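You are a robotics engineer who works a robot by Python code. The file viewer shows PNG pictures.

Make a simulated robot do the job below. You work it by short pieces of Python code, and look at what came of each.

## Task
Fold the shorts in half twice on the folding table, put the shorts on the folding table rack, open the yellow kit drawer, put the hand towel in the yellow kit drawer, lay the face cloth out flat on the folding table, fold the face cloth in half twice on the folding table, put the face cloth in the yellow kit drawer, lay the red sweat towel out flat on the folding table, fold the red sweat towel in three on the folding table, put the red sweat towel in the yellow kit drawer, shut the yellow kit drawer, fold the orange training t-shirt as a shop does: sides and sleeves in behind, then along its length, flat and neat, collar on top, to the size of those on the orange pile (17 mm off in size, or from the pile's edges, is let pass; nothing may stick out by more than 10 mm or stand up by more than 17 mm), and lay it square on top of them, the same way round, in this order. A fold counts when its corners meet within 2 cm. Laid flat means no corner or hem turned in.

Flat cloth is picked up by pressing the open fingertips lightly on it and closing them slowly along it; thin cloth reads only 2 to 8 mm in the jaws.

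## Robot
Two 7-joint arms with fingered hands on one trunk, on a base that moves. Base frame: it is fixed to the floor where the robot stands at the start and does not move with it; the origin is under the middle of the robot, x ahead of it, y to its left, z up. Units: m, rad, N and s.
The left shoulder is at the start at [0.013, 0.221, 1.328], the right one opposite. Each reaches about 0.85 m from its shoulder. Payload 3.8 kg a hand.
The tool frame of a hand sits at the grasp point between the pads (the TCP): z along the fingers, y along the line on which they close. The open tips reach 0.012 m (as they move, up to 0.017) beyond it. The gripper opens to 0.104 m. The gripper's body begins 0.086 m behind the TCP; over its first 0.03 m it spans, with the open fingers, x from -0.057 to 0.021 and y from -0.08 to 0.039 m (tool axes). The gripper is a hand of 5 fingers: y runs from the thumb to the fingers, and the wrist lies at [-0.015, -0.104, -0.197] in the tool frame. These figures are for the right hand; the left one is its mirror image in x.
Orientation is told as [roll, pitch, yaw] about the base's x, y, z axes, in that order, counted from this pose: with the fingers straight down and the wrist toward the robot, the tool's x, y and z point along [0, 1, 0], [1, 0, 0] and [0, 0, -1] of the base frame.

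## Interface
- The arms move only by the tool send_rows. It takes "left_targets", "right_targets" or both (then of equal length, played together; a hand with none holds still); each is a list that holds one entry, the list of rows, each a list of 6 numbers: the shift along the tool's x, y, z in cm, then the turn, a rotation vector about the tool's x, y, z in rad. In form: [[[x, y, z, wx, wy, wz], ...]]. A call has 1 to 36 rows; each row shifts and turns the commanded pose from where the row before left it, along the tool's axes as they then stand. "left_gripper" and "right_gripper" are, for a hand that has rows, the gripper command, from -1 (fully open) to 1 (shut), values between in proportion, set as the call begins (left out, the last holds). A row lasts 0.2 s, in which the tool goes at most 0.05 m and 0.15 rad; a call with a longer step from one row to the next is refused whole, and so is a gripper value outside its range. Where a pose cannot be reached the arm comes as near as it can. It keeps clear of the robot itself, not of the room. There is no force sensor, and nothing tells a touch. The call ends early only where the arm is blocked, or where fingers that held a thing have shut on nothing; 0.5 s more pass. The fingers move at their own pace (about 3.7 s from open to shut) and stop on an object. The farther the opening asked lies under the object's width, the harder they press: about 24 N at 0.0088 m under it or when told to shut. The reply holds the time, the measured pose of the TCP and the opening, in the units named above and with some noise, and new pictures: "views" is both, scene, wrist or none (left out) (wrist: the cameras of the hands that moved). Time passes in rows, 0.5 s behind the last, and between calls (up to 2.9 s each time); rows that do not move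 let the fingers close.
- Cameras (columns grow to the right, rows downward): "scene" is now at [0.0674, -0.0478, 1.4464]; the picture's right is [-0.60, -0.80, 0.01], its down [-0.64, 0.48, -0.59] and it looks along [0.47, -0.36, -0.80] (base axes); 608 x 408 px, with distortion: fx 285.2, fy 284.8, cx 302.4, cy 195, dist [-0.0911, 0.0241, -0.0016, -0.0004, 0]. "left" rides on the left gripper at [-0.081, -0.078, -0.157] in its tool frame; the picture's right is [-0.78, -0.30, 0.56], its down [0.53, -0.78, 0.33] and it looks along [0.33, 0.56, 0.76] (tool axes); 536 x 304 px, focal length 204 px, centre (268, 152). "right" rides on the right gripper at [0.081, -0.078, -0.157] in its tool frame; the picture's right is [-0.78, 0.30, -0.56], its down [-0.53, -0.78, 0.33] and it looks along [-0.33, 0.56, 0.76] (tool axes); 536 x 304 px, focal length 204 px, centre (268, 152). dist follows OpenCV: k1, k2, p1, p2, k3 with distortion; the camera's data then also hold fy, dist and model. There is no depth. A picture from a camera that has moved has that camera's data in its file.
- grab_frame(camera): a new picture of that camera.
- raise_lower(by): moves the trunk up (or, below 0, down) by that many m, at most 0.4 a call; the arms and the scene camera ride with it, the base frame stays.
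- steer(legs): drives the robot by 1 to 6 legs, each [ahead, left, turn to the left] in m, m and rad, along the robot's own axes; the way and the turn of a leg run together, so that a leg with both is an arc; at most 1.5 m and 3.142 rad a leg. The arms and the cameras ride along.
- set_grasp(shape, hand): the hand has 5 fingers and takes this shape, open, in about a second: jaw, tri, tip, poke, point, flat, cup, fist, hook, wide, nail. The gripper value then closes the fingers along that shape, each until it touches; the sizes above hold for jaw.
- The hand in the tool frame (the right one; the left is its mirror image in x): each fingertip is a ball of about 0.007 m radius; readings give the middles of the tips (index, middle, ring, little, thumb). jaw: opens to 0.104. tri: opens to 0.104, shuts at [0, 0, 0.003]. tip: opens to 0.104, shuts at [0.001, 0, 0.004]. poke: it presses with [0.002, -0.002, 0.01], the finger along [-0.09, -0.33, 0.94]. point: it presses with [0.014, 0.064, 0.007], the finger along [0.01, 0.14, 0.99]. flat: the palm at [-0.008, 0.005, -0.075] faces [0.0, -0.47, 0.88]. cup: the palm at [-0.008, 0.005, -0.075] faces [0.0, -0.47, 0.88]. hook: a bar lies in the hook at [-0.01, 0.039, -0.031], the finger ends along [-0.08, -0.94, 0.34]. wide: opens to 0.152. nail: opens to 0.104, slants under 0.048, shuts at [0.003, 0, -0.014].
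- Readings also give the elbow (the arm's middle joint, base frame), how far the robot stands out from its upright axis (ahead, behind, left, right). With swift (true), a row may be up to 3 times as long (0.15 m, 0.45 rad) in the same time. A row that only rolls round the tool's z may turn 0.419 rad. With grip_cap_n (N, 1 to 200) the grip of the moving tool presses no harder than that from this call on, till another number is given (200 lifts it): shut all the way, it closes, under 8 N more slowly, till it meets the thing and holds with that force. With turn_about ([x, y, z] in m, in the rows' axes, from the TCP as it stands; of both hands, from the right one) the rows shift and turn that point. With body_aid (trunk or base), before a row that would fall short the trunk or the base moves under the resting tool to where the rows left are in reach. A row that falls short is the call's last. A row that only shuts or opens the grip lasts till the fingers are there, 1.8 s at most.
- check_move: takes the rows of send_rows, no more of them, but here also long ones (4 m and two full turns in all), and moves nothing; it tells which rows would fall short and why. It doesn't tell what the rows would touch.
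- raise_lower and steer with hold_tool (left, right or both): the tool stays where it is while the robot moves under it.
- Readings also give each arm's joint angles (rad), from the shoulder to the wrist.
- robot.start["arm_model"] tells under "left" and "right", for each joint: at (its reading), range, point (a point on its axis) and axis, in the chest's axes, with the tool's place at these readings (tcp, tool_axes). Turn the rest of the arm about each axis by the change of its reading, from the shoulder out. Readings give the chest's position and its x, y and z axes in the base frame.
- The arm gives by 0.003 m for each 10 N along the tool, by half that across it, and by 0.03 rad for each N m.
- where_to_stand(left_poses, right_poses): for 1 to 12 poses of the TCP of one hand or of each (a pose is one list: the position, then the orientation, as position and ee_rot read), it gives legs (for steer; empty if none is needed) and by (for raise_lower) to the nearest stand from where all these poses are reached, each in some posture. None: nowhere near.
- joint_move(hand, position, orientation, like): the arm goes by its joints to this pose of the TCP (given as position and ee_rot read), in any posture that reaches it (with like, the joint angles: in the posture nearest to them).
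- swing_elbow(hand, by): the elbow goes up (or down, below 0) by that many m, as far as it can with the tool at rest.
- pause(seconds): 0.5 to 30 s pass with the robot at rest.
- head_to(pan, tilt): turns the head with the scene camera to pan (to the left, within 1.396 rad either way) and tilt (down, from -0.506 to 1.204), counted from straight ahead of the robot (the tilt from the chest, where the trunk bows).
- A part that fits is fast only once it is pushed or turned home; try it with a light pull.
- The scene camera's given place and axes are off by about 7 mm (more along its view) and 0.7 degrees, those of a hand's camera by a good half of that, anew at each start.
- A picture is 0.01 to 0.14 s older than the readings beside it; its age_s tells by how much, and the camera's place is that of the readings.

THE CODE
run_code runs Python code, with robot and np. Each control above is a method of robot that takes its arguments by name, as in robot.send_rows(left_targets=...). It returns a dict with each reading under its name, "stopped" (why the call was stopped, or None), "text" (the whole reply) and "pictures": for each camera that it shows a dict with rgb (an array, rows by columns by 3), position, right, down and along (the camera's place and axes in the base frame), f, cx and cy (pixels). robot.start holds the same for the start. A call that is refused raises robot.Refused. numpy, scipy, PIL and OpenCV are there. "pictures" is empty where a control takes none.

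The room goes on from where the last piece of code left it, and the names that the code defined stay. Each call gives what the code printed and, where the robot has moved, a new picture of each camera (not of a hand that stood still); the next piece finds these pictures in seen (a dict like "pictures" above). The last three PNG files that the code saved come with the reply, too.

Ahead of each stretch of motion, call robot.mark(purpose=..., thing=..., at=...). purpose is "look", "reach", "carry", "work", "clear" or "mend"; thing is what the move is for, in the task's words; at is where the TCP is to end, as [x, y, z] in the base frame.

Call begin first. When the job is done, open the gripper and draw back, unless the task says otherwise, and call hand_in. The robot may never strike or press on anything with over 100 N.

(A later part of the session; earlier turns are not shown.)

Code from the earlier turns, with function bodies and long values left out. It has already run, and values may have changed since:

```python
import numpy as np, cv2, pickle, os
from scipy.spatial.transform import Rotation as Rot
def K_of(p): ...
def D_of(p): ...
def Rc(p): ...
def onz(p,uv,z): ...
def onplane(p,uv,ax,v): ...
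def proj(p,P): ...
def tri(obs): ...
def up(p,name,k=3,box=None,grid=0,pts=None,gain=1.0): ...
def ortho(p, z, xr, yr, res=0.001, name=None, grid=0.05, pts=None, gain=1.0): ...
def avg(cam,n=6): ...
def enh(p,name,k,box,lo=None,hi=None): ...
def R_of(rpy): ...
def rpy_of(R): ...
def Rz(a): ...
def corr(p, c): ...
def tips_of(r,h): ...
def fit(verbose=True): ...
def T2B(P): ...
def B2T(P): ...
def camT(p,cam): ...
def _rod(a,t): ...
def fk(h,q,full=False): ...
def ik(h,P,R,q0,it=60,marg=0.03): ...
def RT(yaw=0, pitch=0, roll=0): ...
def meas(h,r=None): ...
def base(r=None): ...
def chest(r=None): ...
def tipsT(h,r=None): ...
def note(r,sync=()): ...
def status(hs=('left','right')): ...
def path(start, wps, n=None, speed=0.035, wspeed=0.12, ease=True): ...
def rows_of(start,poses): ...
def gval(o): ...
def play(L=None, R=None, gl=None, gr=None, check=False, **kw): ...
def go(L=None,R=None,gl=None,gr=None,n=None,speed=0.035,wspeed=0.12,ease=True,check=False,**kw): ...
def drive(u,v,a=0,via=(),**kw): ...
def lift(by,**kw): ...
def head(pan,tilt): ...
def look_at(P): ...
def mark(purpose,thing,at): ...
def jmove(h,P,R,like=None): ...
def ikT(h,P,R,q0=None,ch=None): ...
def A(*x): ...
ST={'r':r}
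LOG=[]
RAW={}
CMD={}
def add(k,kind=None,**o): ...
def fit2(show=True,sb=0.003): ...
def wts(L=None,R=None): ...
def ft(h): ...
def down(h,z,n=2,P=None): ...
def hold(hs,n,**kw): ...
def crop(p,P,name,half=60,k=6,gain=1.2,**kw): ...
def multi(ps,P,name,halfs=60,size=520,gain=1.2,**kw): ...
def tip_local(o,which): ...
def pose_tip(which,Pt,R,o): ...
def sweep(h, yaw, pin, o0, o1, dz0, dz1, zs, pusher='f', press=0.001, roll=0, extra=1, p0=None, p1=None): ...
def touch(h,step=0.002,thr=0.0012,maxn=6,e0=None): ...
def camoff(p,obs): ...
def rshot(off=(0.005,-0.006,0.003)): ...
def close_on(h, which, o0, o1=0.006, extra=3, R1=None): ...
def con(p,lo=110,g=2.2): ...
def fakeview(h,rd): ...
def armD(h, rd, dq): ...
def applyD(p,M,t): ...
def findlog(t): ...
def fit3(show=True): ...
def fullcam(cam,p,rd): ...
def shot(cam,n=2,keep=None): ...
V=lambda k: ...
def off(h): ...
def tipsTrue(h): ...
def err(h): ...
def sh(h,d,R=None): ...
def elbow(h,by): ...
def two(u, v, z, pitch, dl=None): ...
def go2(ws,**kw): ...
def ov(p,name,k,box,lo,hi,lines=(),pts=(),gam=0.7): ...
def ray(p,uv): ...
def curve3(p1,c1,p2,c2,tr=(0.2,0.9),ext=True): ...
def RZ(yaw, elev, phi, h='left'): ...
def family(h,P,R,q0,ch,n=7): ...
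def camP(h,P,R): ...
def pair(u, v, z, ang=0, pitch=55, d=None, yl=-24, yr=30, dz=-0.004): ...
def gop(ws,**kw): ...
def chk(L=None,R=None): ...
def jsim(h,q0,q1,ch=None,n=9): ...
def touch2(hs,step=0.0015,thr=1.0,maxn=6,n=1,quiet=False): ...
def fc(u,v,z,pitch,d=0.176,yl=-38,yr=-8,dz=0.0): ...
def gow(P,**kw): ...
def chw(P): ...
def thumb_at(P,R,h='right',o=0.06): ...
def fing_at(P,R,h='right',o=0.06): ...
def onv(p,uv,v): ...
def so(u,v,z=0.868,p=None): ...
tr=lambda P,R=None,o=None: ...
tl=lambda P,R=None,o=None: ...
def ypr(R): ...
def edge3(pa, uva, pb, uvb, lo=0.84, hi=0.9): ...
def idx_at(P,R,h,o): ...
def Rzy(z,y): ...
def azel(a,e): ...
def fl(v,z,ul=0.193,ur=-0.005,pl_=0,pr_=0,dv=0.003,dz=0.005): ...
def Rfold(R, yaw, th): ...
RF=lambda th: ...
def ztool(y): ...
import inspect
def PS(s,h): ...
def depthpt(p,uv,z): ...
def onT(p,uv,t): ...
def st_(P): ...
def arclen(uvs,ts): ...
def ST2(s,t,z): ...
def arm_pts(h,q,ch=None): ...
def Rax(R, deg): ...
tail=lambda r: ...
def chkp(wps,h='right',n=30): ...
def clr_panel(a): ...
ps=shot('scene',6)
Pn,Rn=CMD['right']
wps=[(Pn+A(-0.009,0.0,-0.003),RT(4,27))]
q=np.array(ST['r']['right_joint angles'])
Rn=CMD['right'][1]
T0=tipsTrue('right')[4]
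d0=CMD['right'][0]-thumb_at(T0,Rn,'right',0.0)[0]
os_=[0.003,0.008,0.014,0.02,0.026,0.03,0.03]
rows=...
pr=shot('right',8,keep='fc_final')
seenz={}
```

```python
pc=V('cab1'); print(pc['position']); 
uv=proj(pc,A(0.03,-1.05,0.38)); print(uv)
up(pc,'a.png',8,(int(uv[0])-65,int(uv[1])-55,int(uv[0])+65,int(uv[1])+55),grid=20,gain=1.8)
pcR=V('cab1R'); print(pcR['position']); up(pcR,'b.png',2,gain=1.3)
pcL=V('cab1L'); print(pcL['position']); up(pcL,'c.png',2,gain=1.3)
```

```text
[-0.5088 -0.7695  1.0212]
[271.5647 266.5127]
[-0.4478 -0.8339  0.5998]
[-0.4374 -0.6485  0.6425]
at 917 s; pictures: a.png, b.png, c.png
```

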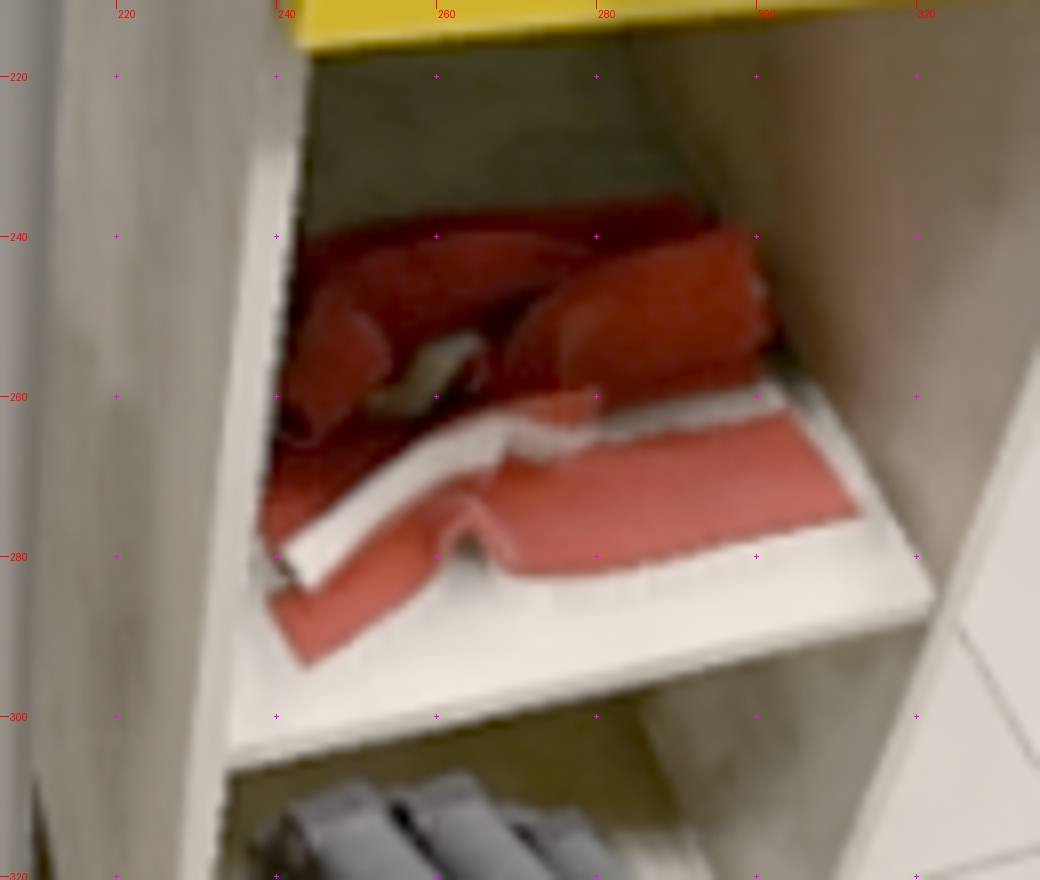

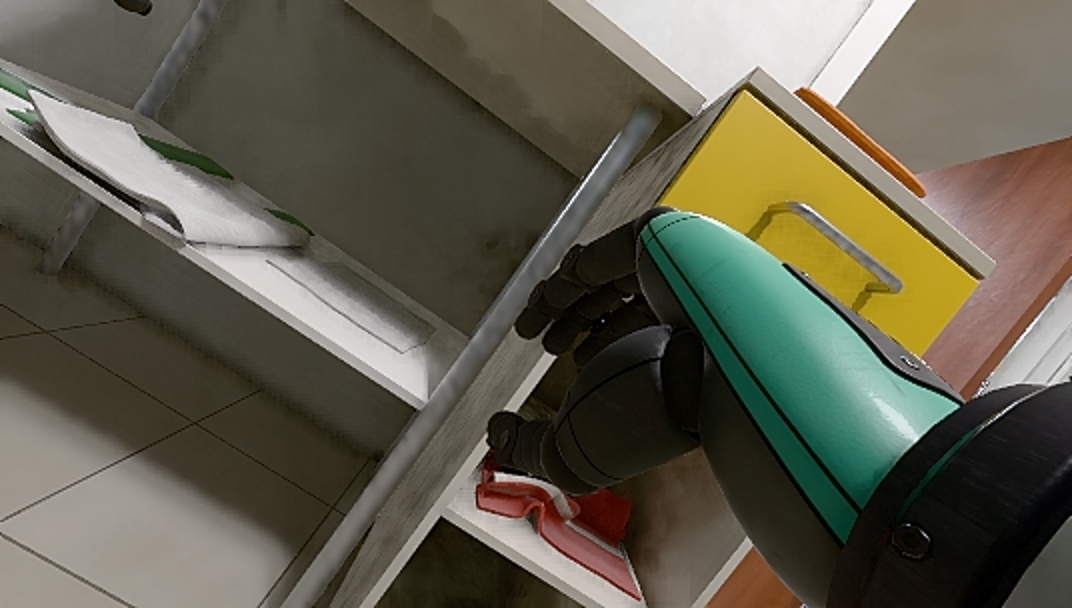

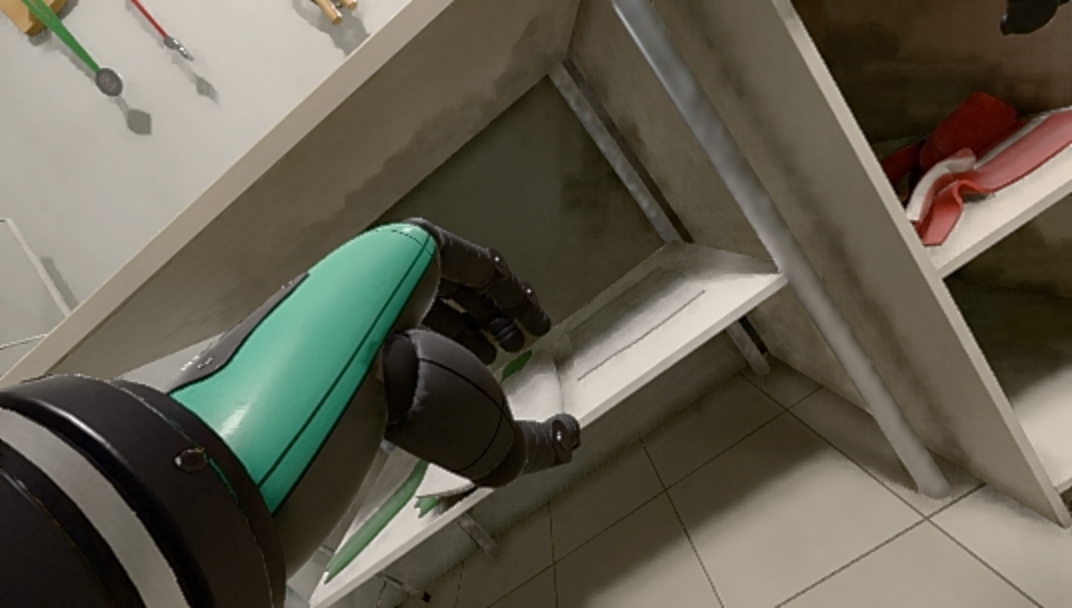

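```python
def chest_at(u,v,deg,z):
    zs=[0.90,0.93,1.16,1.24,1.29,1.36,1.39]; fw=np.interp(z,zs,[0.113,0.10,0.008,-0.016,-0.023,-0.029,-0.03]); tl=np.interp(z,zs,[29.7,26.9,7.8,3.1,1.5,0.2,0.1])
    R=Rz(np.radians(deg)); return (A(u,v,z)+R@A(fw,0,0), R@Rot.from_euler('y',np.radians(tl)).as_matrix())
BOX={'drawer':(A(-0.451,-1.197,0.678),A(0.0,-0.906,0.795)),'panel':(A(-0.49,-1.197,0.678),A(-0.434,-0.906,0.837)),'table':(A(0,-0.9,0.83),A(0.5,0,0.86)),'side':(A(-0.062,-0.92,0),A(0.5,-0.904,0.83)),'cabtop':(A(-0.081,-1.2,0.83),A(0.5,-0.904,0.86)),'rack':(A(0.03,-0.87,0.38),A(0.47,-0.03,0.40))}
def dbox(P,b): return np.linalg.norm(np.maximum(0,np.maximum(b[0]-P,P-b[1])),axis=-1)
def arm_clear(h,q,ch,P,R,boxes=None):
    a=arm_pts(h,q,ch); sx=1 if h=='right' else -1
    segs=[(a[1],a[3],0.055),(a[3],a[4],0.05),(a[4],a[5],0.033),(a[5],a[6],0.04),(a[6],P+R@A(-0.015*sx,-0.02,-0.09),0.045),(P+R@A(0.081*sx,-0.078,-0.157),a[6],0.02)]
    best=(9,None)
    for i,(p0,p1,r_) in enumerate(segs):
        S=p0+np.linspace(0,1,8)[:,None]*(p1-p0)
        for k,b in (boxes or BOX).items():
            d=dbox(S,b).min()-r_
            if d<best[0]: best=(round(float(d),3),(i,k))
    return best
def simp(h,start,wps,q0,ch,verbose=True,boxes=None,every=3,speed=0.03):
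    q=np.array(q0,float); worst=(9,None); emax=0
    Q=path(start,wps,speed=speed,ease=False)
    for i,(P_,R_) in enumerate(Q):
        q,e=ikT(h,P_,R_,q,ch); c=arm_clear(h,q,ch,P_,R_,boxes); emax=max(emax,e)
        if c[0]<worst[0]: worst=c+(i,)
        if verbose and (i%every==every-1 or i==len(Q)-1): print(i,np.round(P_,3),np.round(q,2),'elb',np.round(arm_pts(h,q,ch)[3],2),c,round(e,4))
    return q,worst,round(emax,4)
Pg=A(-0.018,-0.968,0.372)
for (u,v,d) in ((-0.58,-0.42,0),(-0.55,-0.42,-10),(-0.50,-0.40,-15),(-0.52,-0.36,-15),(-0.6,-0.45,-10)):
    ch=chest_at(u,v,d,0.93); Rb=Rz(np.radians(d))
    S0=(A(u,v,0.62)+Rb@A(0.43,-0.24,0),RT(d,55))
    for q0 in ([0.0,0.3,-0.3,2.2,-1.5,-0.5,1.5],[0.0,0.3,0.0,2.2,0,0.5,0]):
        qs,e=ikT('right',*S0,q0,ch)
        W=[(A(-0.15,-0.86,0.46),RT(-12,32)),(A(-0.09,-0.96,0.42),RT(-6,18)),(Pg+A(0,0,0.03),RT(-5,8)),(Pg,RT(-5,8))]
        q,w,em=simp('right',S0,W,qs,ch,False)
        print((u,v,d),np.round(qs,2),'->',np.round(q,2),np.round(arm_pts('right',q,ch)[3],2),w,em)
```

```text
(-0.58, -0.42, 0) [-0.62  0.66 -0.03  2.42 -1.85 -0.63  2.2 ] -> [ 0.56  0.98 -0.48  1.02 -1.44  0.25  2.51] [-0.4  -0.88  0.74] (-0.055, (0, 'panel'), 13) 0.0002
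(-0.58, -0.42, 0) [-0.6   0.09  0.11  2.42  0.12  0.25  0.02] -> [ 1.1   1.16 -1.48  1.02  0.75  0.11  0.86] [-0.36 -0.9   0.8 ] (-0.055, (0, 'panel'), 13) 0.0002
(-0.55, -0.42, -10) [-0.62  0.66 -0.03  2.42 -1.85 -0.63  2.2 ] -> [ 1.21  1.03 -1.51  1.07 -0.43  0.03  1.91] [-0.38 -0.91  0.78] (-0.055, (0, 'panel'), 11) 0.0001
(-0.55, -0.42, -10) [-0.6   0.09  0.11  2.42  0.12  0.25  0.02] -> [ 1.37  1.02 -1.78  1.07  1.27  0.07  0.35] [-0.36 -0.92  0.8 ] (-0.055, (0, 'panel'), 11) 0.0001
(-0.5, -0.4, -15) [-0.62  0.66 -0.03  2.42 -1.85 -0.63  2.2 ] -> [ 0.76  0.92 -0.72  1.12 -1.64  0.27  2.63] [-0.41 -0.88  0.73] (-0.055, (0, 'panel'), 11) 0.0002
(-0.5, -0.4, -15) [-0.6   0.09  0.11  2.42  0.12  0.25  0.02] -> [ 1.32  1.04 -1.7   1.12  0.81  0.06  0.69] [-0.36 -0.91  0.8 ] (-0.055, (0, 'panel'), 11) 0.0002
(-0.52, -0.36, -15) [-0.62  0.66 -0.03  2.42 -1.85 -0.63  2.2 ] -> [ 0.97  0.86 -0.9   0.84 -1.14  0.33  2.17] [-0.39 -0.84  0.74] (-0.05, (1, 'drawer'), 10) 0.0155
(-0.52, -0.36, -15) [-0.6   0.09  0.11  2.42  0.12  0.25  0.02] -> [ 1.4   0.92 -1.81  0.84  0.27  0.22  1.32] [-0.35 -0.86  0.79] (-0.05, (1, 'drawer'), 11) 0.0001
(-0.6, -0.45, -10) [-0.62  0.66 -0.03  2.42 -1.85 -0.63  2.2 ] -> [ 1.4   0.88 -1.75  0.96  0.27 -0.01  1.35] [-0.38 -0.92  0.78] (-0.055, (0, 'panel'), 11) 0.0001
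(-0.6, -0.45, -10) [-0.6   0.09  0.11  2.42  0.12  0.25  0.02] -> [ 0.96  0.8  -0.87  0.96  1.27 -0.27 -0.21] [-0.42 -0.9   0.73] (-0.055, (0, 'panel'), 12) 0.0001
at 917 s; pictures: none, as the robot has not moved
```

```python
def nullsweep(h,P,R,ch,q0,step=0.08,n=45):
    c,Rc_=ch; Pc=Rc_.T@(P-c); Rr=Rc_.T@R; out=[]
    q,e=ik(h,Pc,Rr,q0)
    if e>1e-3: return out
    out=[q]
    for sgn in (1,-1):
        qq=q.copy(); prev=None; L_=[]
        for i in range(n):
            p,r_,axs,pt=fk(h,qq,True); J=np.r_[np.cross(axs,p-pt).T,0.3*axs.T]; nv=np.linalg.svd(J)[2][-1]
            if prev is None: nv=nv*sgn*np.sign(nv[2]+1e-9)
            elif nv@prev<0: nv=-nv
            prev=nv; q2,e=ik(h,Pc,Rr,qq+step*nv,it=15)
            if e>1e-3 or np.linalg.norm(q2-qq)<0.2*step: break
            qq=q2; L_.append(qq)
        out=out+L_ if sgn==1 else L_[::-1]+out
    return out
for (u,v,d) in ((-0.58,-0.42,0),(-0.50,-0.40,-15),(-0.46,-0.36,-20),(-0.5,-0.45,0)):
    ch=chest_at(u,v,d,0.93)
    for Rg in (RT(-5,8),RT(-15,20)):
        qs=nullsweep('right',Pg,Rg,ch,[0.4,0.5,0.2,1.1,0.3,0.5,0.5],step=0.2,n=20)
        print((u,v,d))
        for q in qs[::3]:
            print('   ',np.round(q,2),np.round(arm_pts('right',q,ch)[3],2),arm_clear('right',q,ch,Pg,Rg,{k:BOX[k] for k in ('drawer','panel','table')}))
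```

```text
0.72] (-0.037, (1, 'drawer'))
    [ 0.37  0.87 -0.27  1.12 -0.76 -0.04  1.79] [-0.44 -0.86  0.72] (-0.028, (1, 'drawer'))
    [ 0.36  0.85 -0.24  1.12 -0.35 -0.03  1.35] [-0.44 -0.86  0.71] (-0.024, (1, 'drawer'))
    [ 0.36  0.84 -0.21  1.12  0.06 -0.03  0.92] [-0.44 -0.85  0.71] (-0.021, (1, 'drawer'))
    [ 0.35  0.82 -0.19  1.12  0.47 -0.03  0.48] [-0.44 -0.85  0.71] (-0.018, (1, 'drawer'))
    [ 0.35  0.8  -0.15  1.12  0.88 -0.05  0.04] [-0.44 -0.85  0.7 ] (-0.013, (1, 'drawer'))
    [ 0.34  0.72 -0.03  1.12  1.22 -0.11 -0.42] [-0.44 -0.83  0.69] (0.003, (1, 'drawer'))
    [ 0.37  0.49  0.29  1.12  1.21 -0.3  -0.77] [-0.44 -0.79  0.66] (0.051, (1, 'drawer'))
    [ 0.51  0.25  0.65  1.12  1.03 -0.52 -1.04] [-0.41 -0.73  0.63] (0.097, (1, 'drawer'))
    [ 0.71  0.07  1.02  1.12  0.81 -0.71 -1.29] [-0.36 -0.69  0.63] (0.105, (2, 'drawer'))
    [ 0.96 -0.02  1.41  1.12  0.58 -0.87 -1.54] [-0.3  -0.66  0.66] (0.101, (2, 'drawer'))
(-0.5, -0.4, -15)
    [ 1.78  0.88 -2.54  1.12  1.72  0.33  0.26] [-0.3  -0.9   0.84] (-0.05, (1, 'drawer'))
    [ 1.6   0.98 -2.16  1.12  1.51  0.19  0.24] [-0.33 -0.91  0.82] (-0.05, (1, 'drawer'))
    [ 1.4   1.03 -1.82  1.12  1.14  0.09  0.43] [-0.36 -0.91  0.8 ] (-0.05, (1, 'drawer'))
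    [ 1.31  1.04 -1.67  1.12  0.71  0.05  0.79] [-0.37 -0.91  0.79] (-0.055, (0, 'drawer'))
    [ 1.26  1.04 -1.59  1.12  0.27  0.04  1.19] [-0.37 -0.91  0.79] (-0.055, (0, 'drawer'))
    [ 1.22  1.04 -1.53  1.12 -0.17  0.04  1.6 ] [-0.37 -0.91  0.79] (-0.055, (0, 'drawer'))
    [ 1.17  1.04 -1.46  1.12 -0.6   0.05  2.  ] [-0.38 -0.91  0.78] (-0.055, (0, 'drawer'))
    [ 1.1   1.03 -1.34  1.12 -1.04  0.08  2.38] [-0.38 -0.9   0.78] (-0.054, (0, 'drawer'))
    [ 0.93  1.   -1.05  1.12 -1.44  0.16  2.62] [-0.4  -0.9   0.76] (-0.05, (1, 'drawer'))
    [ 0.71  0.88 -0.61  1.12 -1.7   0.32  2.62] [-0.41 -0.87  0.72] (-0.05, (1, 'drawer'))
    [ 0.58  0.67 -0.18  1.12 -1.94  0.52  2.49] [-0.42 -0.83  0.68] (-0.002, (1, 'drawer'))
(-0.5, -0.4, -15)
    [ 1.5   1.   -2.14  1.2  -1.04 -0.51  2.88] [-0.35 -0.91  0.81] (-0.05, (1, 'drawer'))
    [ 1.21  1.05 -1.67  1.2  -1.13 -0.38  2.72] [-0.38 -0.91  0.78] (-0.055, (0, 'drawer'))
    [ 0.91  1.03 -1.2   1.2  -1.18 -0.26  2.54] [-0.41 -0.9   0.76] (-0.05, (1, 'drawer'))
    [ 0.67  0.95 -0.8   1.2  -1.1  -0.13  2.24] [-0.43 -0.88  0.73] (-0.05, (1, 'drawer'))
    [ 0.59  0.88 -0.62  1.2  -0.77 -0.07  1.8 ] [-0.44 -0.87  0.72] (-0.034, (1, 'drawer'))
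    [ 0.56  0.85 -0.55  1.2  -0.38 -0.05  1.36] [-0.44 -0.86  0.71] (-0.028, (1, 'drawer'))
    [ 0.54  0.83 -0.51  1.2   0.02 -0.05  0.92] [-0.44 -0.86  0.71] (-0.023, (1, 'drawer'))
    [ 0.52  0.81 -0.46  1.2   0.43 -0.05  0.48] [-0.44 -0.85  0.7 ] (-0.018, (1, 'drawer'))
    [ 0.5   0.78 -0.39  1.2   0.82 -0.07  0.03] [-0.44 -0.85  0.7 ] (-0.01, (1, 'drawer'))
    [ 0.46  0.68 -0.23  1.2   1.13 -0.15 -0.42] [-0.45 -0.83  0.68] (0.012, (1, 'drawer'))
    [ 0.44  0.45  0.1   1.2   1.15 -0.34 -0.79] [-0.44 -0.78  0.65] (0.061, (1, 'drawer'))
    [ 0.52  0.18  0.46  1.2   0.99 -0.57 -1.06] [-0.4  -0.72  0.63] (0.103, (2, 'drawer'))
    [ 0.68 -0.05  0.83  1.2   0.8  -0.76 -1.31] [-0.35 -0.68  0.63] (0.107, (2, 'drawer'))
    [ 0.91 -0.19  1.22  1.2   0.58 -0.92 -1.56] [-0.29 -0.66  0.65] (0.103, (2, 'drawer'))
(-0.46, -0.36, -20)
    [ 1.76  0.84 -2.54  1.03  1.42  0.35  0.53] [-0.3  -0.87  0.83] (-0.05, (1, 'drawer'))
    [ 1.63  0.92 -2.24  1.03  1.11  0.25  0.64] [-0.32 -0.88  0.82] (-0.05, (1, 'drawer'))
    [ 1.48  0.97 -1.96  1.03  0.69  0.18  0.9 ] [-0.34 -0.88  0.8 ] (-0.05, (1, 'drawer'))
    [ 1.36  0.99 -1.75  1.03  0.25  0.15  1.23] [-0.35 -0.88  0.79] (-0.05, (1, 'drawer'))
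    [ 1.26  1.   -1.56  1.03 -0.19  0.15  1.57] [-0.36 -0.87  0.78] (-0.05, (1, 'drawer'))
    [ 1.14  0.99 -1.35  1.03 -0.63  0.18  1.9 ] [-0.37 -0.87  0.77] (-0.05, (1, 'drawer'))
    [ 0.98  0.96 -1.07  1.03 -1.05  0.24  2.17] [-0.39 -0.86  0.75] (-0.05, (1, 'drawer'))
    [ 0.81  0.87 -0.7   1.03 -1.42  0.36  2.31] [-0.4  -0.84  0.73] (-0.033, (1, 'drawer'))
    [ 0.68  0.7  -0.29  1.03 -1.75  0.53  2.3 ] [-0.4  -0.81  0.69] (0.005, (1, 'drawer'))
    [ 0.65  0.46  0.11  1.03 -2.06  0.73  2.19] [-0.38 -0.77  0.66] (0.048, (1, 'drawer'))
(-0.46, -0.36, -20)
    [ 1.69  0.85 -2.53  1.12  2.04  0.61  0.03] [-0.31 -0.87  0.82] (-0.05, (1, 'drawer'))
    [ 1.52  0.96 -2.18  1.12  1.89  0.48 -0.07] [-0.34 -0.88  0.8 ] (-0.05, (1, 'drawer'))
    [ 1.25  1.02 -1.71  1.12  1.71  0.34 -0.15] [-0.37 -0.87  0.78] (-0.05, (1, 'drawer'))
    [ 0.96  1.   -1.25  1.12  1.5   0.21 -0.17] [-0.4  -0.86  0.76] (-0.05, (1, 'drawer'))
    [ 0.77  0.94 -0.91  1.12  1.14  0.1   0.01] [-0.41 -0.85  0.74] (-0.031, (1, 'drawer'))
    [ 0.71  0.91 -0.78  1.12  0.69  0.06  0.37] [-0.42 -0.84  0.73] (-0.022, (1, 'drawer'))
    [ 0.68  0.89 -0.71  1.12  0.25  0.05  0.77] [-0.42 -0.84  0.72] (-0.017, (1, 'drawer'))
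    [ 0.66  0.87 -0.66  1.12 -0.19  0.05  1.18] [-0.42 -0.83  0.72] (-0.012, (1, 'drawer'))
    [ 0.63  0.85 -0.61  1.12 -0.63  0.06  1.58] [-0.43 -0.83  0.71] (-0.007, (1, 'drawer'))
    [ 0.59  0.81 -0.51  1.12 -1.08  0.09  1.96] [-0.43 -0.82  0.71] (0.002, (1, 'drawer'))
    [ 0.52  0.69 -0.26  1.12 -1.51  0.21  2.18] [-0.43 -0.8   0.68] (0.03, (1, 'drawer'))
    [ 0.5   0.44  0.11  1.12 -1.82  0.42  2.11] [-0.42 -0.75  0.65] (0.076, (1, 'drawer'))
    [ 0.58  0.19  0.48  1.12 -2.08  0.65  1.94] [-0.38 -0.7   0.63] (0.105, (2, 'drawer'))
(-0.5, -0.45, 0)
    [ 1.24  1.35 -1.85  1.39 -1.22 -0.3   2.92] [-0.31 -0.95  0.84] (-0.05, (1, 'drawer'))
    [ 0.86  1.36 -1.4   1.39 -1.23 -0.23  2.83] [-0.32 -0.95  0.83] (-0.05, (1, 'drawer'))
    [ 0.51  1.32 -0.95  1.39 -1.2  -0.16  2.69] [-0.34 -0.95  0.82] (-0.05, (1, 'drawer'))
    [ 0.27  1.26 -0.62  1.39 -0.99 -0.08  2.37] [-0.36 -0.94  0.8 ] (-0.05, (1, 'drawer'))
    [ 0.19  1.22 -0.5   1.39 -0.61 -0.05  1.93] [-0.37 -0.94  0.79] (-0.055, (0, 'drawer'))
    [ 0.16  1.19 -0.44  1.39 -0.2  -0.04  1.5 ] [-0.38 -0.94  0.79] (-0.055, (0, 'drawer'))
    [ 0.14  1.17 -0.39  1.39  0.21 -0.04  1.06] [-0.38 -0.94  0.79] (-0.055, (0, 'drawer'))
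    [ 0.11  1.15 -0.34  1.39  0.61 -0.05  0.62] [-0.38 -0.93  0.78] (-0.055, (0, 'drawer'))
    [ 0.08  1.1  -0.26  1.39  1.   -0.09  0.18] [-0.39 -0.93  0.77] (-0.055, (0, 'drawer'))
    [ 0.03  0.94 -0.04  1.38  1.23 -0.22 -0.25] [-0.41 -0.91  0.74] (-0.055, (0, 'drawer'))
    [ 0.08  0.64  0.26  1.39  1.15 -0.47 -0.55] [-0.42 -0.85  0.69] (-0.016, (1, 'drawer'))
    [ 0.23  0.34  0.56  1.39  0.97 -0.73 -0.8 ] [-0.4  -0.78  0.64] (0.049, (1, 'drawer'))
    [ 0.44  0.1   0.87  1.39  0.75 -0.95 -1.05] [-0.35 -0.72  0.62] (0.08, (2, 'drawer'))
    [ 0.7  -0.06  1.2   1.39  0.52 -1.11 -1.31] [-0.29 -0.68  0.63] (0.08, (2, 'drawer'))
(-0.5, -0.45, 0)
    [ 0.72  1.31 -1.34  1.43 -1.04 -0.59  2.73] [-0.33 -0.95  0.81] (-0.05, (1, 'drawer'))
    [ 0.37  1.26 -0.88  1.43 -1.09 -0.51  2.64] [-0.36 -0.94  0.8 ] (-0.05, (0, 'drawer'))
    [ 0.08  1.12 -0.43  1.43 -1.15 -0.37  2.48] [-0.39 -0.93  0.78] (-0.055, (0, 'drawer'))
    [-0.03  0.9  -0.1   1.43 -1.09 -0.18  2.15] [-0.43 -0.9   0.74] (-0.05, (1, 'drawer'))
    [-0.04  0.79  0.03  1.43 -0.77 -0.1   1.69] [-0.44 -0.88  0.72] (-0.042, (1, 'drawer'))
    [-0.04  0.74  0.08  1.43 -0.37 -0.07  1.24] [-0.44 -0.87  0.71] (-0.032, (1, 'drawer'))
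    [-0.03  0.71  0.11  1.43  0.03 -0.07  0.8 ] [-0.44 -0.86  0.71] (-0.024, (1, 'drawer'))
    [-0.03  0.67  0.15  1.43  0.43 -0.07  0.36] [-0.45 -0.86  0.7 ] (-0.017, (1, 'drawer'))
    [-0.01  0.62  0.2   1.43  0.82 -0.1  -0.09] [-0.45 -0.84  0.69] (-0.005, (1, 'drawer'))
    [ 0.03  0.49  0.32  1.43  1.12 -0.21 -0.55] [-0.45 -0.82  0.67] (0.026, (1, 'drawer'))
    [ 0.16  0.23  0.58  1.43  1.12 -0.44 -0.91] [-0.43 -0.75  0.64] (0.082, (1, 'drawer'))
    [ 0.37 -0.01  0.9   1.43  0.98 -0.69 -1.17] [-0.37 -0.69  0.62] (0.109, (2, 'drawer'))
    [ 0.64 -0.16  1.25  1.43  0.8  -0.91 -1.41] [-0.3  -0.65  0.63] (0.111, (2, 'drawer'))
    [ 0.94 -0.2   1.62  1.43  0.59 -1.08 -1.66] [-0.23 -0.64  0.65] (0.105, (2, 'drawer'))
at 917 s; pictures: none, as the robot has not moved
```

```python
WR=[(A(-0.215,-0.995,0.90),RT(3,32)),(A(-0.125,-0.945,0.955),RT(1,49)),(A(-0.02,-0.875,0.955),RT(0,60))]
WL=[(A(0.035,-0.48,0.96),RT(-65,50)),(A(0.01,-0.445,0.965),RT(-42,55)),(A(-0.015,-0.41,0.955),RT(-22,60))]
a=chkp(WR); b=chkp(WL,'left')
if a and b:
    mark('reach','red sweat towel',A(-0.018,-0.968,0.372))
    go(L=WL,R=WR,gr=gval(0.04),speed=0.035)
    status()
    drive(-0.52,-0.45,0)
    status()
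```

```text
9 every row is in reach
8 every row is in reach
t 919.8 base [-0.4351 -0.6094  0.0045] chest [-0.4514 -0.6116  1.2427] trunk [-0.314, 0.142] out [0.46, 0.34, 0.39, 0.35]
  left [-0.0159 -0.4099  0.9563] err [-0.8628  0.0952  1.3   ] mm [ 0.     0.    -0.002] open 0.0396 q [-0.55, 0.353, 0.103, 2.155, 2.398, -0.311, -2.037] elb [-0.5438 -0.2877  0.9991]
  right [-0.0219 -0.8729  0.9559] err [-1.9079  2.1076  0.9   ] mm [ 0.005 -0.004 -0.005] open 0.0384 q [-0.599, -0.077, 0.208, 2.229, -0.958, 0.237, 1.042] elb [-0.5649 -0.8169  0.9921]
t 922.1 base [-0.5226 -0.454  -0.0015] chest [-0.5355 -0.45    1.2428] trunk [-0.314, 0.143] out [0.46, 0.37, 0.39, 0.33]
  left [-0.0985 -0.2521  0.956 ] err [0. 0. 0.] mm [0. 0. 0.] open 0.0396 q [-0.552, 0.353, 0.103, 2.155, 2.398, -0.312, -2.035] elb [-0.6248 -0.1257  1.0002]
  right [-0.108  -0.7154  0.9563] err [0. 0. 0.] mm [0. 0. 0.] open 0.0384 q [-0.599, -0.077, 0.211, 2.229, -0.958, 0.241, 1.04] elb [-0.6508 -0.6557  0.9919]
at 922 s; pictures: scene, right, left
```

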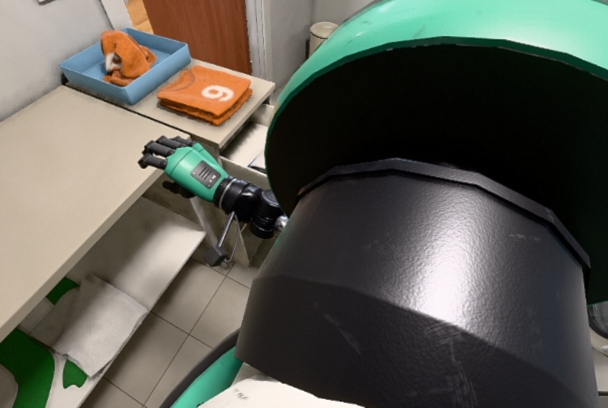

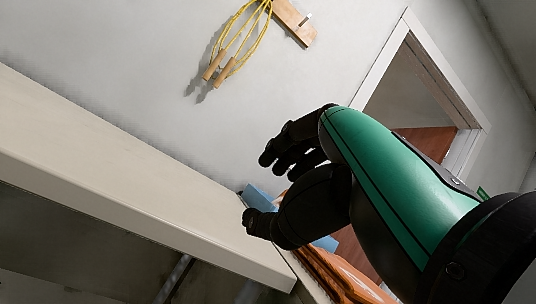

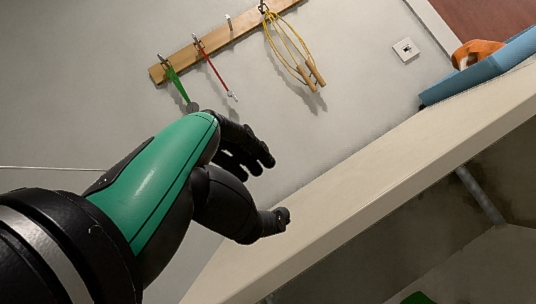

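```python
lift(-0.30)
look_at(A(0.0,-0.92,0.40))
status()
ps=shot('scene',6,keep='red0')
uv=proj(ps,A(0.0,-1.0,0.37)); print(uv)
up(ps,'a.png',7,(int(uv[0])-70,int(uv[1])-65,int(uv[0])+70,int(uv[1])+65),grid=20,gain=1.6,pts=None)
```

```text
t 927.6 base [-0.5224 -0.4543 -0.0015] chest [-0.4098 -0.452   0.9072] trunk [-0.014, 0.443] out [0.46, 0.37, 0.36, 0.33]
  left [-0.0975 -0.2523  0.6545] err [ 0.3466  0.2447 -1.    ] mm [ 0.001  0.002 -0.   ] open 0.0396 q [-0.609, 0.175, 0.297, 2.515, 2.471, -0.492, -2.128] elb [-0.6181 -0.1702  0.7371]
  right [-0.1094 -0.7162  0.6151] err [ 0.1801 -0.1325 -0.8   ] mm [ 0.     0.003 -0.   ] open 0.0384 q [-0.668, -0.072, 0.239, 2.498, -0.457, 0.337, 0.639] elb [-0.6349 -0.6576  0.749 ]
[304.2703 204.5613]
at 928 s; pictures: scene, right, left, a.png
```

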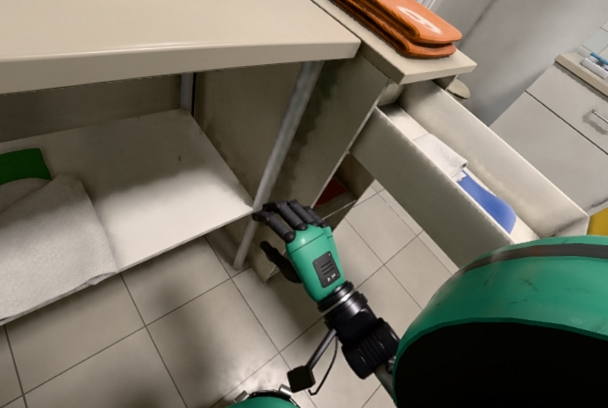

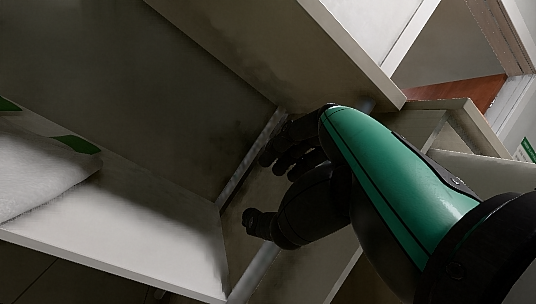

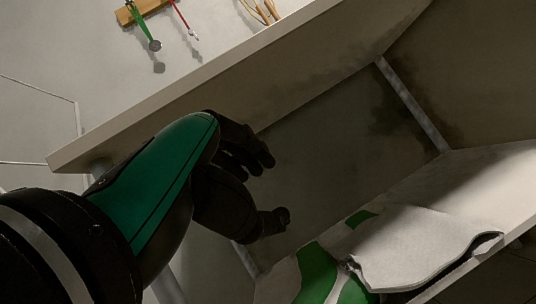

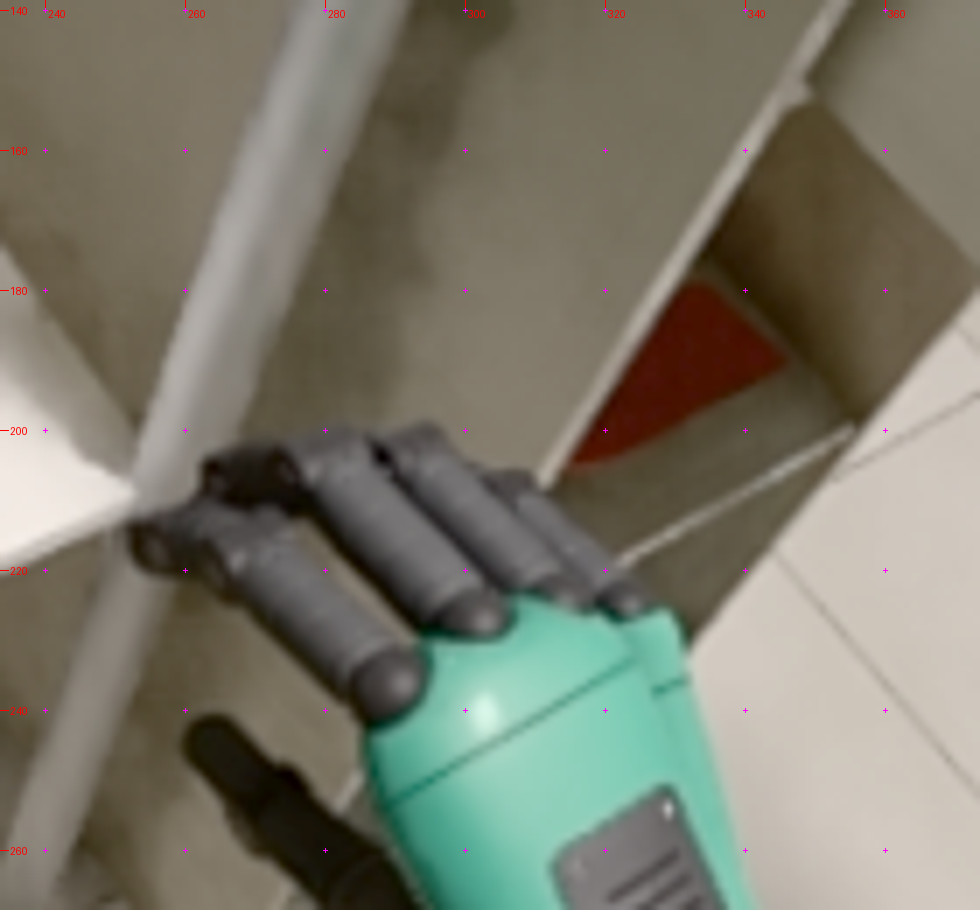

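```python
ch=chest(); qn=np.array(ST['r']['right_joint angles'])
print(onz(ps,(346,190),0.363),onz(ps,(355,200),0.361))
W=[(A(-0.135,-0.80,0.50),RT(-10,48)),(A(-0.14,-0.90,0.445),RT(-14,32)),(A(-0.115,-0.962,0.43),RT(-10,22))]
q,w,em=simp('right',CMD['right'],W,qn,ch,True,every=2); print(w,em)
chkp(W)
P1,R1_=W[-1]
qs=nullsweep('right',P1,R1_,ch,[0.4,0.2,0.7,1.2,0.9,-0.6,-1.1],step=0.2,n=10)
for q in qs[::2]: print(np.round(q,2),np.round(arm_pts('right',q,ch)[3],2),arm_clear('right',q,ch,P1,R1_))
```

```text
[-0.0163 -1.1773  0.363 ] [-0.0604 -1.1799  0.361 ]
1 [-0.123 -0.745  0.562] [-0.62 -0.13  0.29  2.34 -0.44  0.4   0.62] elb [-0.63 -0.64  0.74] (0.125, (4, 'drawer')) 0.0
3 [-0.133 -0.782  0.517] [-0.55 -0.13  0.36  2.2  -0.41  0.42  0.62] elb [-0.61 -0.64  0.72] (0.124, (4, 'drawer')) 0.0
5 [-0.137 -0.826  0.481] [-0.5  -0.03  0.42  2.1  -0.39  0.32  0.69] elb [-0.61 -0.67  0.71] (0.12, (4, 'drawer')) 0.0
7 [-0.14  -0.881  0.452] [-0.49  0.17  0.46  2.02 -0.34  0.16  0.82] elb [-0.6  -0.74  0.71] (0.086, (1, 'panel')) 0.0
9 [-0.13  -0.935  0.435] [-0.53  0.51  0.47  1.91 -0.23  0.04  0.97] elb [-0.58 -0.83  0.74] (-0.007, (1, 'panel')) 0.0
10 [-0.115 -0.962  0.43 ] [-0.54  0.72  0.45  1.83 -0.16  0.01  1.06] elb [-0.55 -0.87  0.76] (-0.05, (1, 'panel')) 0.0001
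(-0.05, (1, 'panel'), 10) 0.0001
9 every row is in reach
[-0.53  0.7   0.46  1.83  2.15 -0.02 -1.26] [-0.55 -0.87  0.76] (-0.05, (1, 'panel'))
[-0.52  0.68  0.47  1.83  1.86 -0.04 -0.98] [-0.55 -0.87  0.75] (-0.05, (1, 'panel'))
[-0.46  0.6   0.5   1.83  1.6  -0.12 -0.81] [-0.56 -0.85  0.73] (-0.035, (1, 'panel'))
[-0.32  0.38  0.6   1.83  1.45 -0.35 -0.85] [-0.55 -0.8   0.69] (0.015, (1, 'panel'))
[-0.15  0.18  0.72  1.83  1.33 -0.58 -0.95] [-0.53 -0.74  0.65] (0.057, (2, 'drawer'))
[ 0.03  0.    0.88  1.83  1.21 -0.79 -1.05] [-0.49 -0.7   0.62] (0.064, (3, 'drawer'))
[ 0.23 -0.13  1.05  1.83  1.09 -0.99 -1.17] [-0.44 -0.66  0.6 ] (0.064, (3, 'drawer'))
[ 0.44 -0.23  1.25  1.83  0.96 -1.17 -1.29] [-0.38 -0.63  0.6 ] (0.064, (3, 'drawer'))
[ 0.67 -0.28  1.46  1.83  0.82 -1.33 -1.43] [-0.33 -0.62  0.6 ] (0.064, (3, 'drawer'))
[ 0.9  -0.28  1.67  1.83  0.67 -1.47 -1.57] [-0.27 -0.62  0.62] (0.064, (3, 'drawer'))
[ 1.12 -0.24  1.87  1.83  0.5  -1.58 -1.74] [-0.22 -0.63  0.65] (0.064, (2, 'drawer'))
at 928 s; pictures: scene
```

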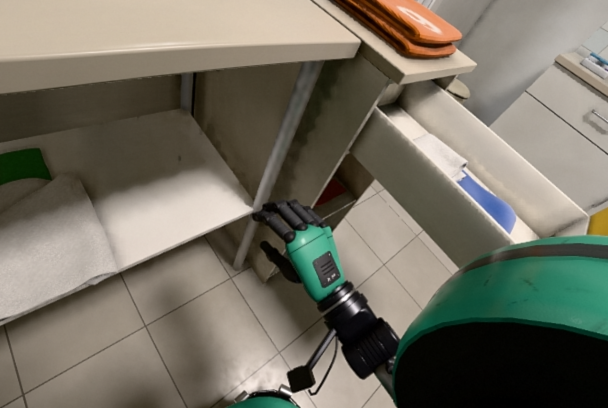

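```python
def jclear(h,q0,q1,ch=None,n=11,boxes=None,verbose=True):
    ch=ch or chest(); c,Rc_=ch; worst=(9,)
    for t in np.linspace(0,1,n):
        q=np.array(q0)*(1-t)+np.array(q1)*t; P,Rt=fk(h,q); P=Rc_@P+c; Rt=Rc_@Rt
        cl=arm_clear(h,q,ch,P,Rt,boxes); dh=min(dbox(P,b) for b in (boxes or BOX).values())
        if verbose: print(round(t,1),np.round(P,3),'zdir',np.round(Rt[:,2],2),'elb',np.round(arm_pts(h,q,ch)[3],2),cl,round(float(dh),3))
        worst=min(worst,(cl[0],))
    return worst[0]
P1,R1_=A(-0.115,-0.965,0.425),RT(-8,20)
q1,e=ikT('right',P1,R1_,[0.05,-0.02,0.9,1.83,1.2,-0.8,-1.06]); print(np.round(q1,2),e)
jclear('right',qn,q1)
```

```text
[ 0.05  0.03  0.89  1.8   1.19 -0.85 -1.05] 3.333803021040518e-06
0.0 [-0.109 -0.716  0.616] zdir [ 0.82 -0.   -0.57] elb [-0.63 -0.66  0.75] (0.133, (4, 'drawer')) 0.194
0.1 [-0.104 -0.768  0.586] zdir [ 0.76 -0.15 -0.63] elb [-0.62 -0.66  0.73] (0.101, (4, 'drawer')) 0.143
0.2 [-0.105 -0.817  0.556] zdir [ 0.68 -0.26 -0.69] elb [-0.61 -0.67  0.71] (0.079, (4, 'drawer')) 0.098
0.3 [-0.11  -0.86   0.526] zdir [ 0.58 -0.33 -0.75] elb [-0.6  -0.67  0.7 ] (0.07, (4, 'drawer')) 0.065
0.4 [-0.118 -0.897  0.498] zdir [ 0.47 -0.37 -0.8 ] elb [-0.59 -0.68  0.68] (0.07, (4, 'drawer')) 0.057
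0.5 [-0.126 -0.925  0.472] zdir [ 0.38 -0.36 -0.85] elb [-0.57 -0.68  0.67] (0.066, (3, 'drawer')) 0.064
0.6 [-0.132 -0.945  0.45 ] zdir [ 0.3  -0.33 -0.9 ] elb [-0.56 -0.69  0.66] (0.058, (3, 'drawer')) 0.075
0.7 [-0.135 -0.958  0.433] zdir [ 0.26 -0.27 -0.93] elb [-0.54 -0.69  0.65] (0.055, (3, 'drawer')) 0.082
0.8 [-0.133 -0.964  0.423] zdir [ 0.25 -0.2  -0.95] elb [-0.52 -0.7   0.64] (0.057, (3, 'drawer')) 0.084
0.9 [-0.126 -0.966  0.419] zdir [ 0.27 -0.12 -0.95] elb [-0.51 -0.7   0.63] (0.06, (3, 'drawer')) 0.079
1.0 [-0.115 -0.965  0.425] zdir [ 0.34 -0.05 -0.94] elb [-0.49 -0.7   0.62] (0.063, (3, 'drawer')) 0.07
at 928 s; pictures: none, as the robot has not moved
```

```python
mark('reach','red sweat towel',A(-0.018,-0.968,0.372))
jmove('right',P1,R1_,q1)
status(['right'])
pr=shot('right',6,keep='red1R'); ps=shot('scene',6,keep='red1S')
up(pr,'c.png',4,(130,60,400,290),grid=20,gain=1.3)
up(ps,'a.png',7,(250,150,390,280),grid=20,gain=1.6)
```

```text
t 930.1 base [-0.5224 -0.4543 -0.0015] chest [-0.4099 -0.4521  0.9074] trunk [-0.014, 0.443] out [0.46, 0.37, 0.36, 0.57]
  right [-0.1147 -0.9654  0.425 ] err [0. 0. 0.] mm [0. 0. 0.] open 0.0384 q [0.038, 0.042, 0.876, 1.796, 1.196, -0.836, -1.051] elb [-0.4913 -0.7076  0.6201]
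at 930 s; pictures: scene, right, c.png, a.png
```

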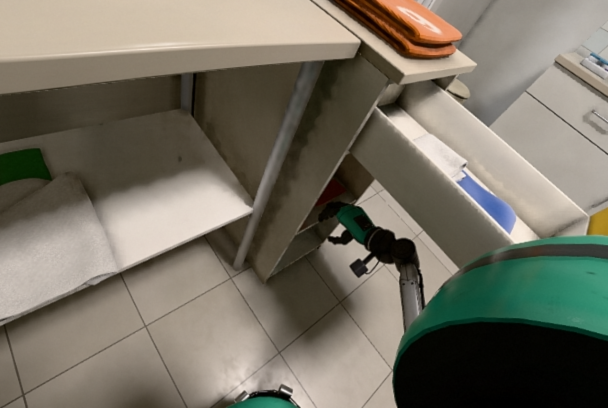

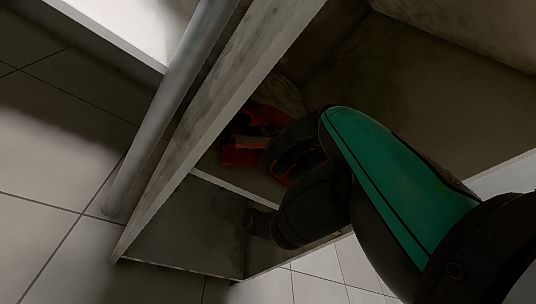

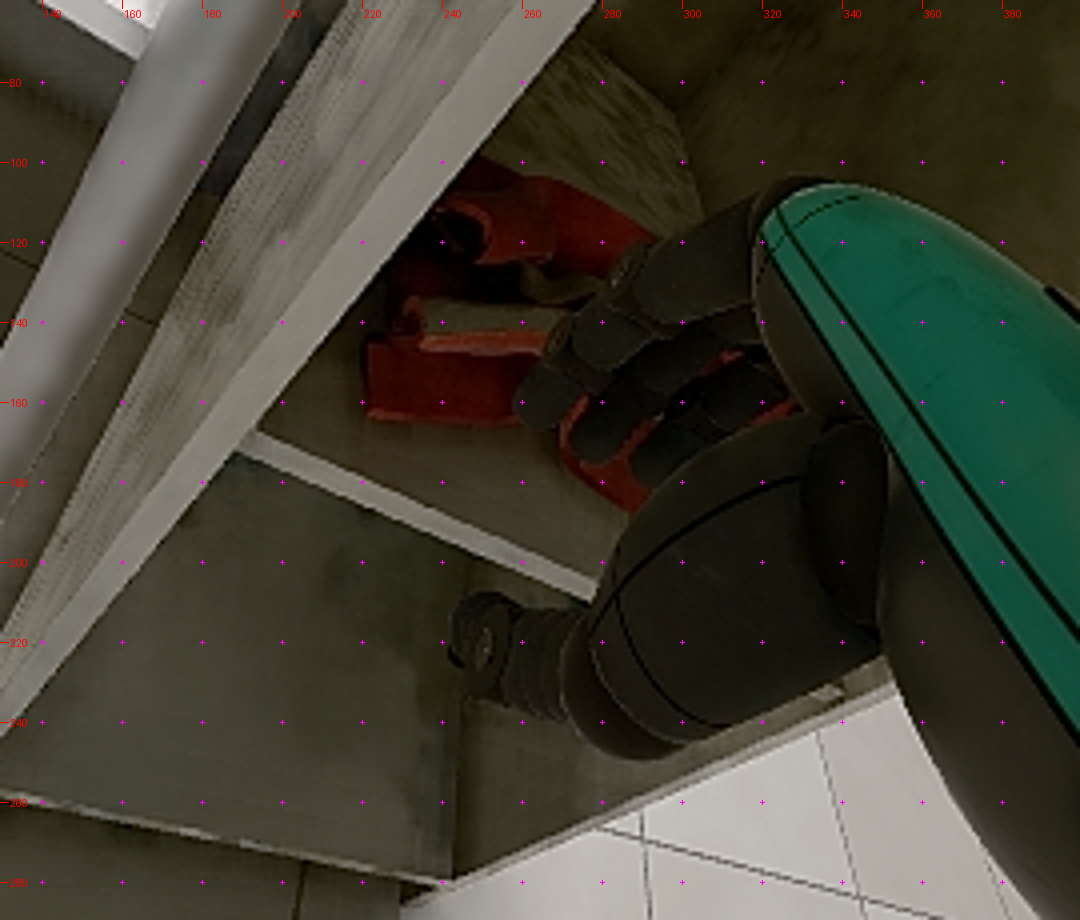

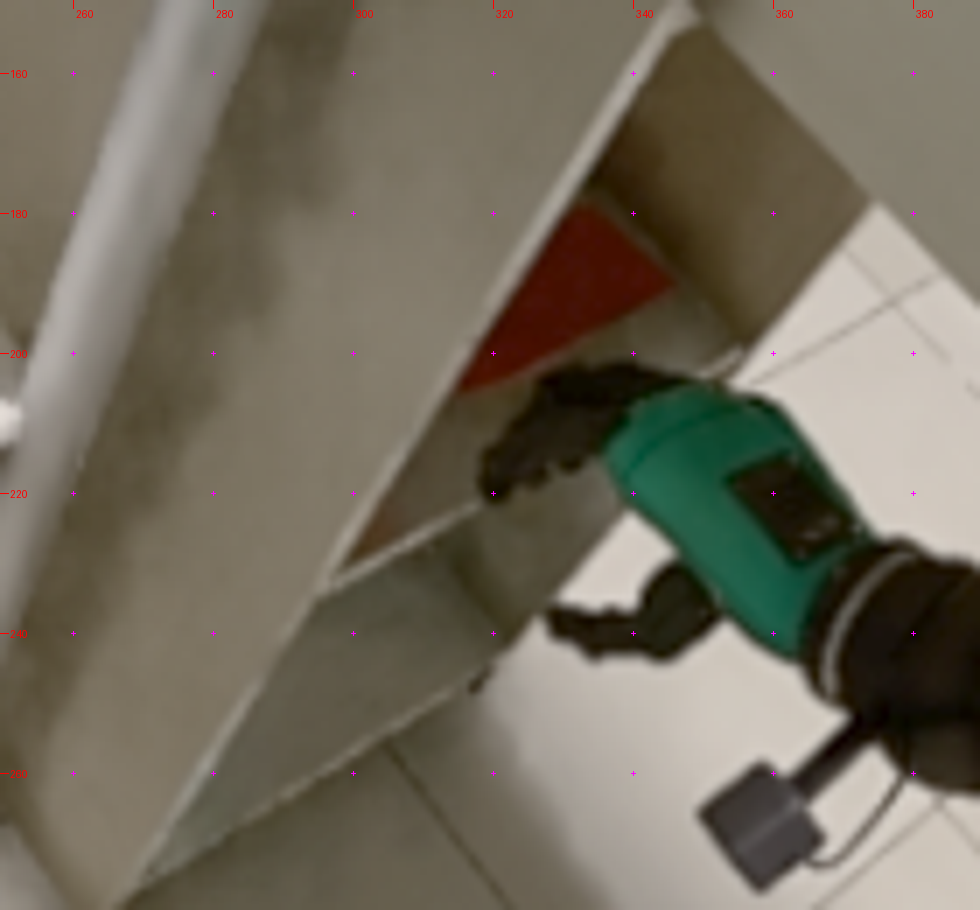

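```python
up(pr,'c.png',9,(180,115,300,215),grid=10,gain=2.4)
print('corner',tri([(pr,(221.5,162.5)),(pc,(244,293.5))]))
print('shelf corner',tri([(pr,(193.5,166.5)),(ps,(297.5,231.5)),(pc,(234,304))]))
for z in (0.358,0.362,0.366):
    print(z,[onz(pr,uv,z) for uv in ((221.5,163),(240,165),(258,165.5),(221.5,146),(193.5,166.5),(277,205))])
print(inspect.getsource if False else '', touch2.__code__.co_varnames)
```

```text
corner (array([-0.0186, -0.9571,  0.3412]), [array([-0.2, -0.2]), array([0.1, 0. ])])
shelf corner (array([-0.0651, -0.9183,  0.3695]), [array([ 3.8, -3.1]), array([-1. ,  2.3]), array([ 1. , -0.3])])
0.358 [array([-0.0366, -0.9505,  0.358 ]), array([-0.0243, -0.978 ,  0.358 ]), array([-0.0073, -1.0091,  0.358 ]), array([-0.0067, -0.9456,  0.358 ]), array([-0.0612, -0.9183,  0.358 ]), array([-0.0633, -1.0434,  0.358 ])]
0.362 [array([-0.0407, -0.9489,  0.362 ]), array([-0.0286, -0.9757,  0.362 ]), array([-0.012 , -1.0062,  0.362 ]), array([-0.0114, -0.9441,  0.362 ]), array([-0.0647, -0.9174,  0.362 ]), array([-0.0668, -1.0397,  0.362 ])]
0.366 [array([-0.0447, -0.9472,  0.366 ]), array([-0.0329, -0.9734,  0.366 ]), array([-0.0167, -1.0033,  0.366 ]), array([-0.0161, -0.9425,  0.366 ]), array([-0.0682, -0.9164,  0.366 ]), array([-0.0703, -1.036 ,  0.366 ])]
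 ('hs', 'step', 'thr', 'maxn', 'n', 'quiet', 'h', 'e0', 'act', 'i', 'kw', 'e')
at 930 s; pictures: c.png
```

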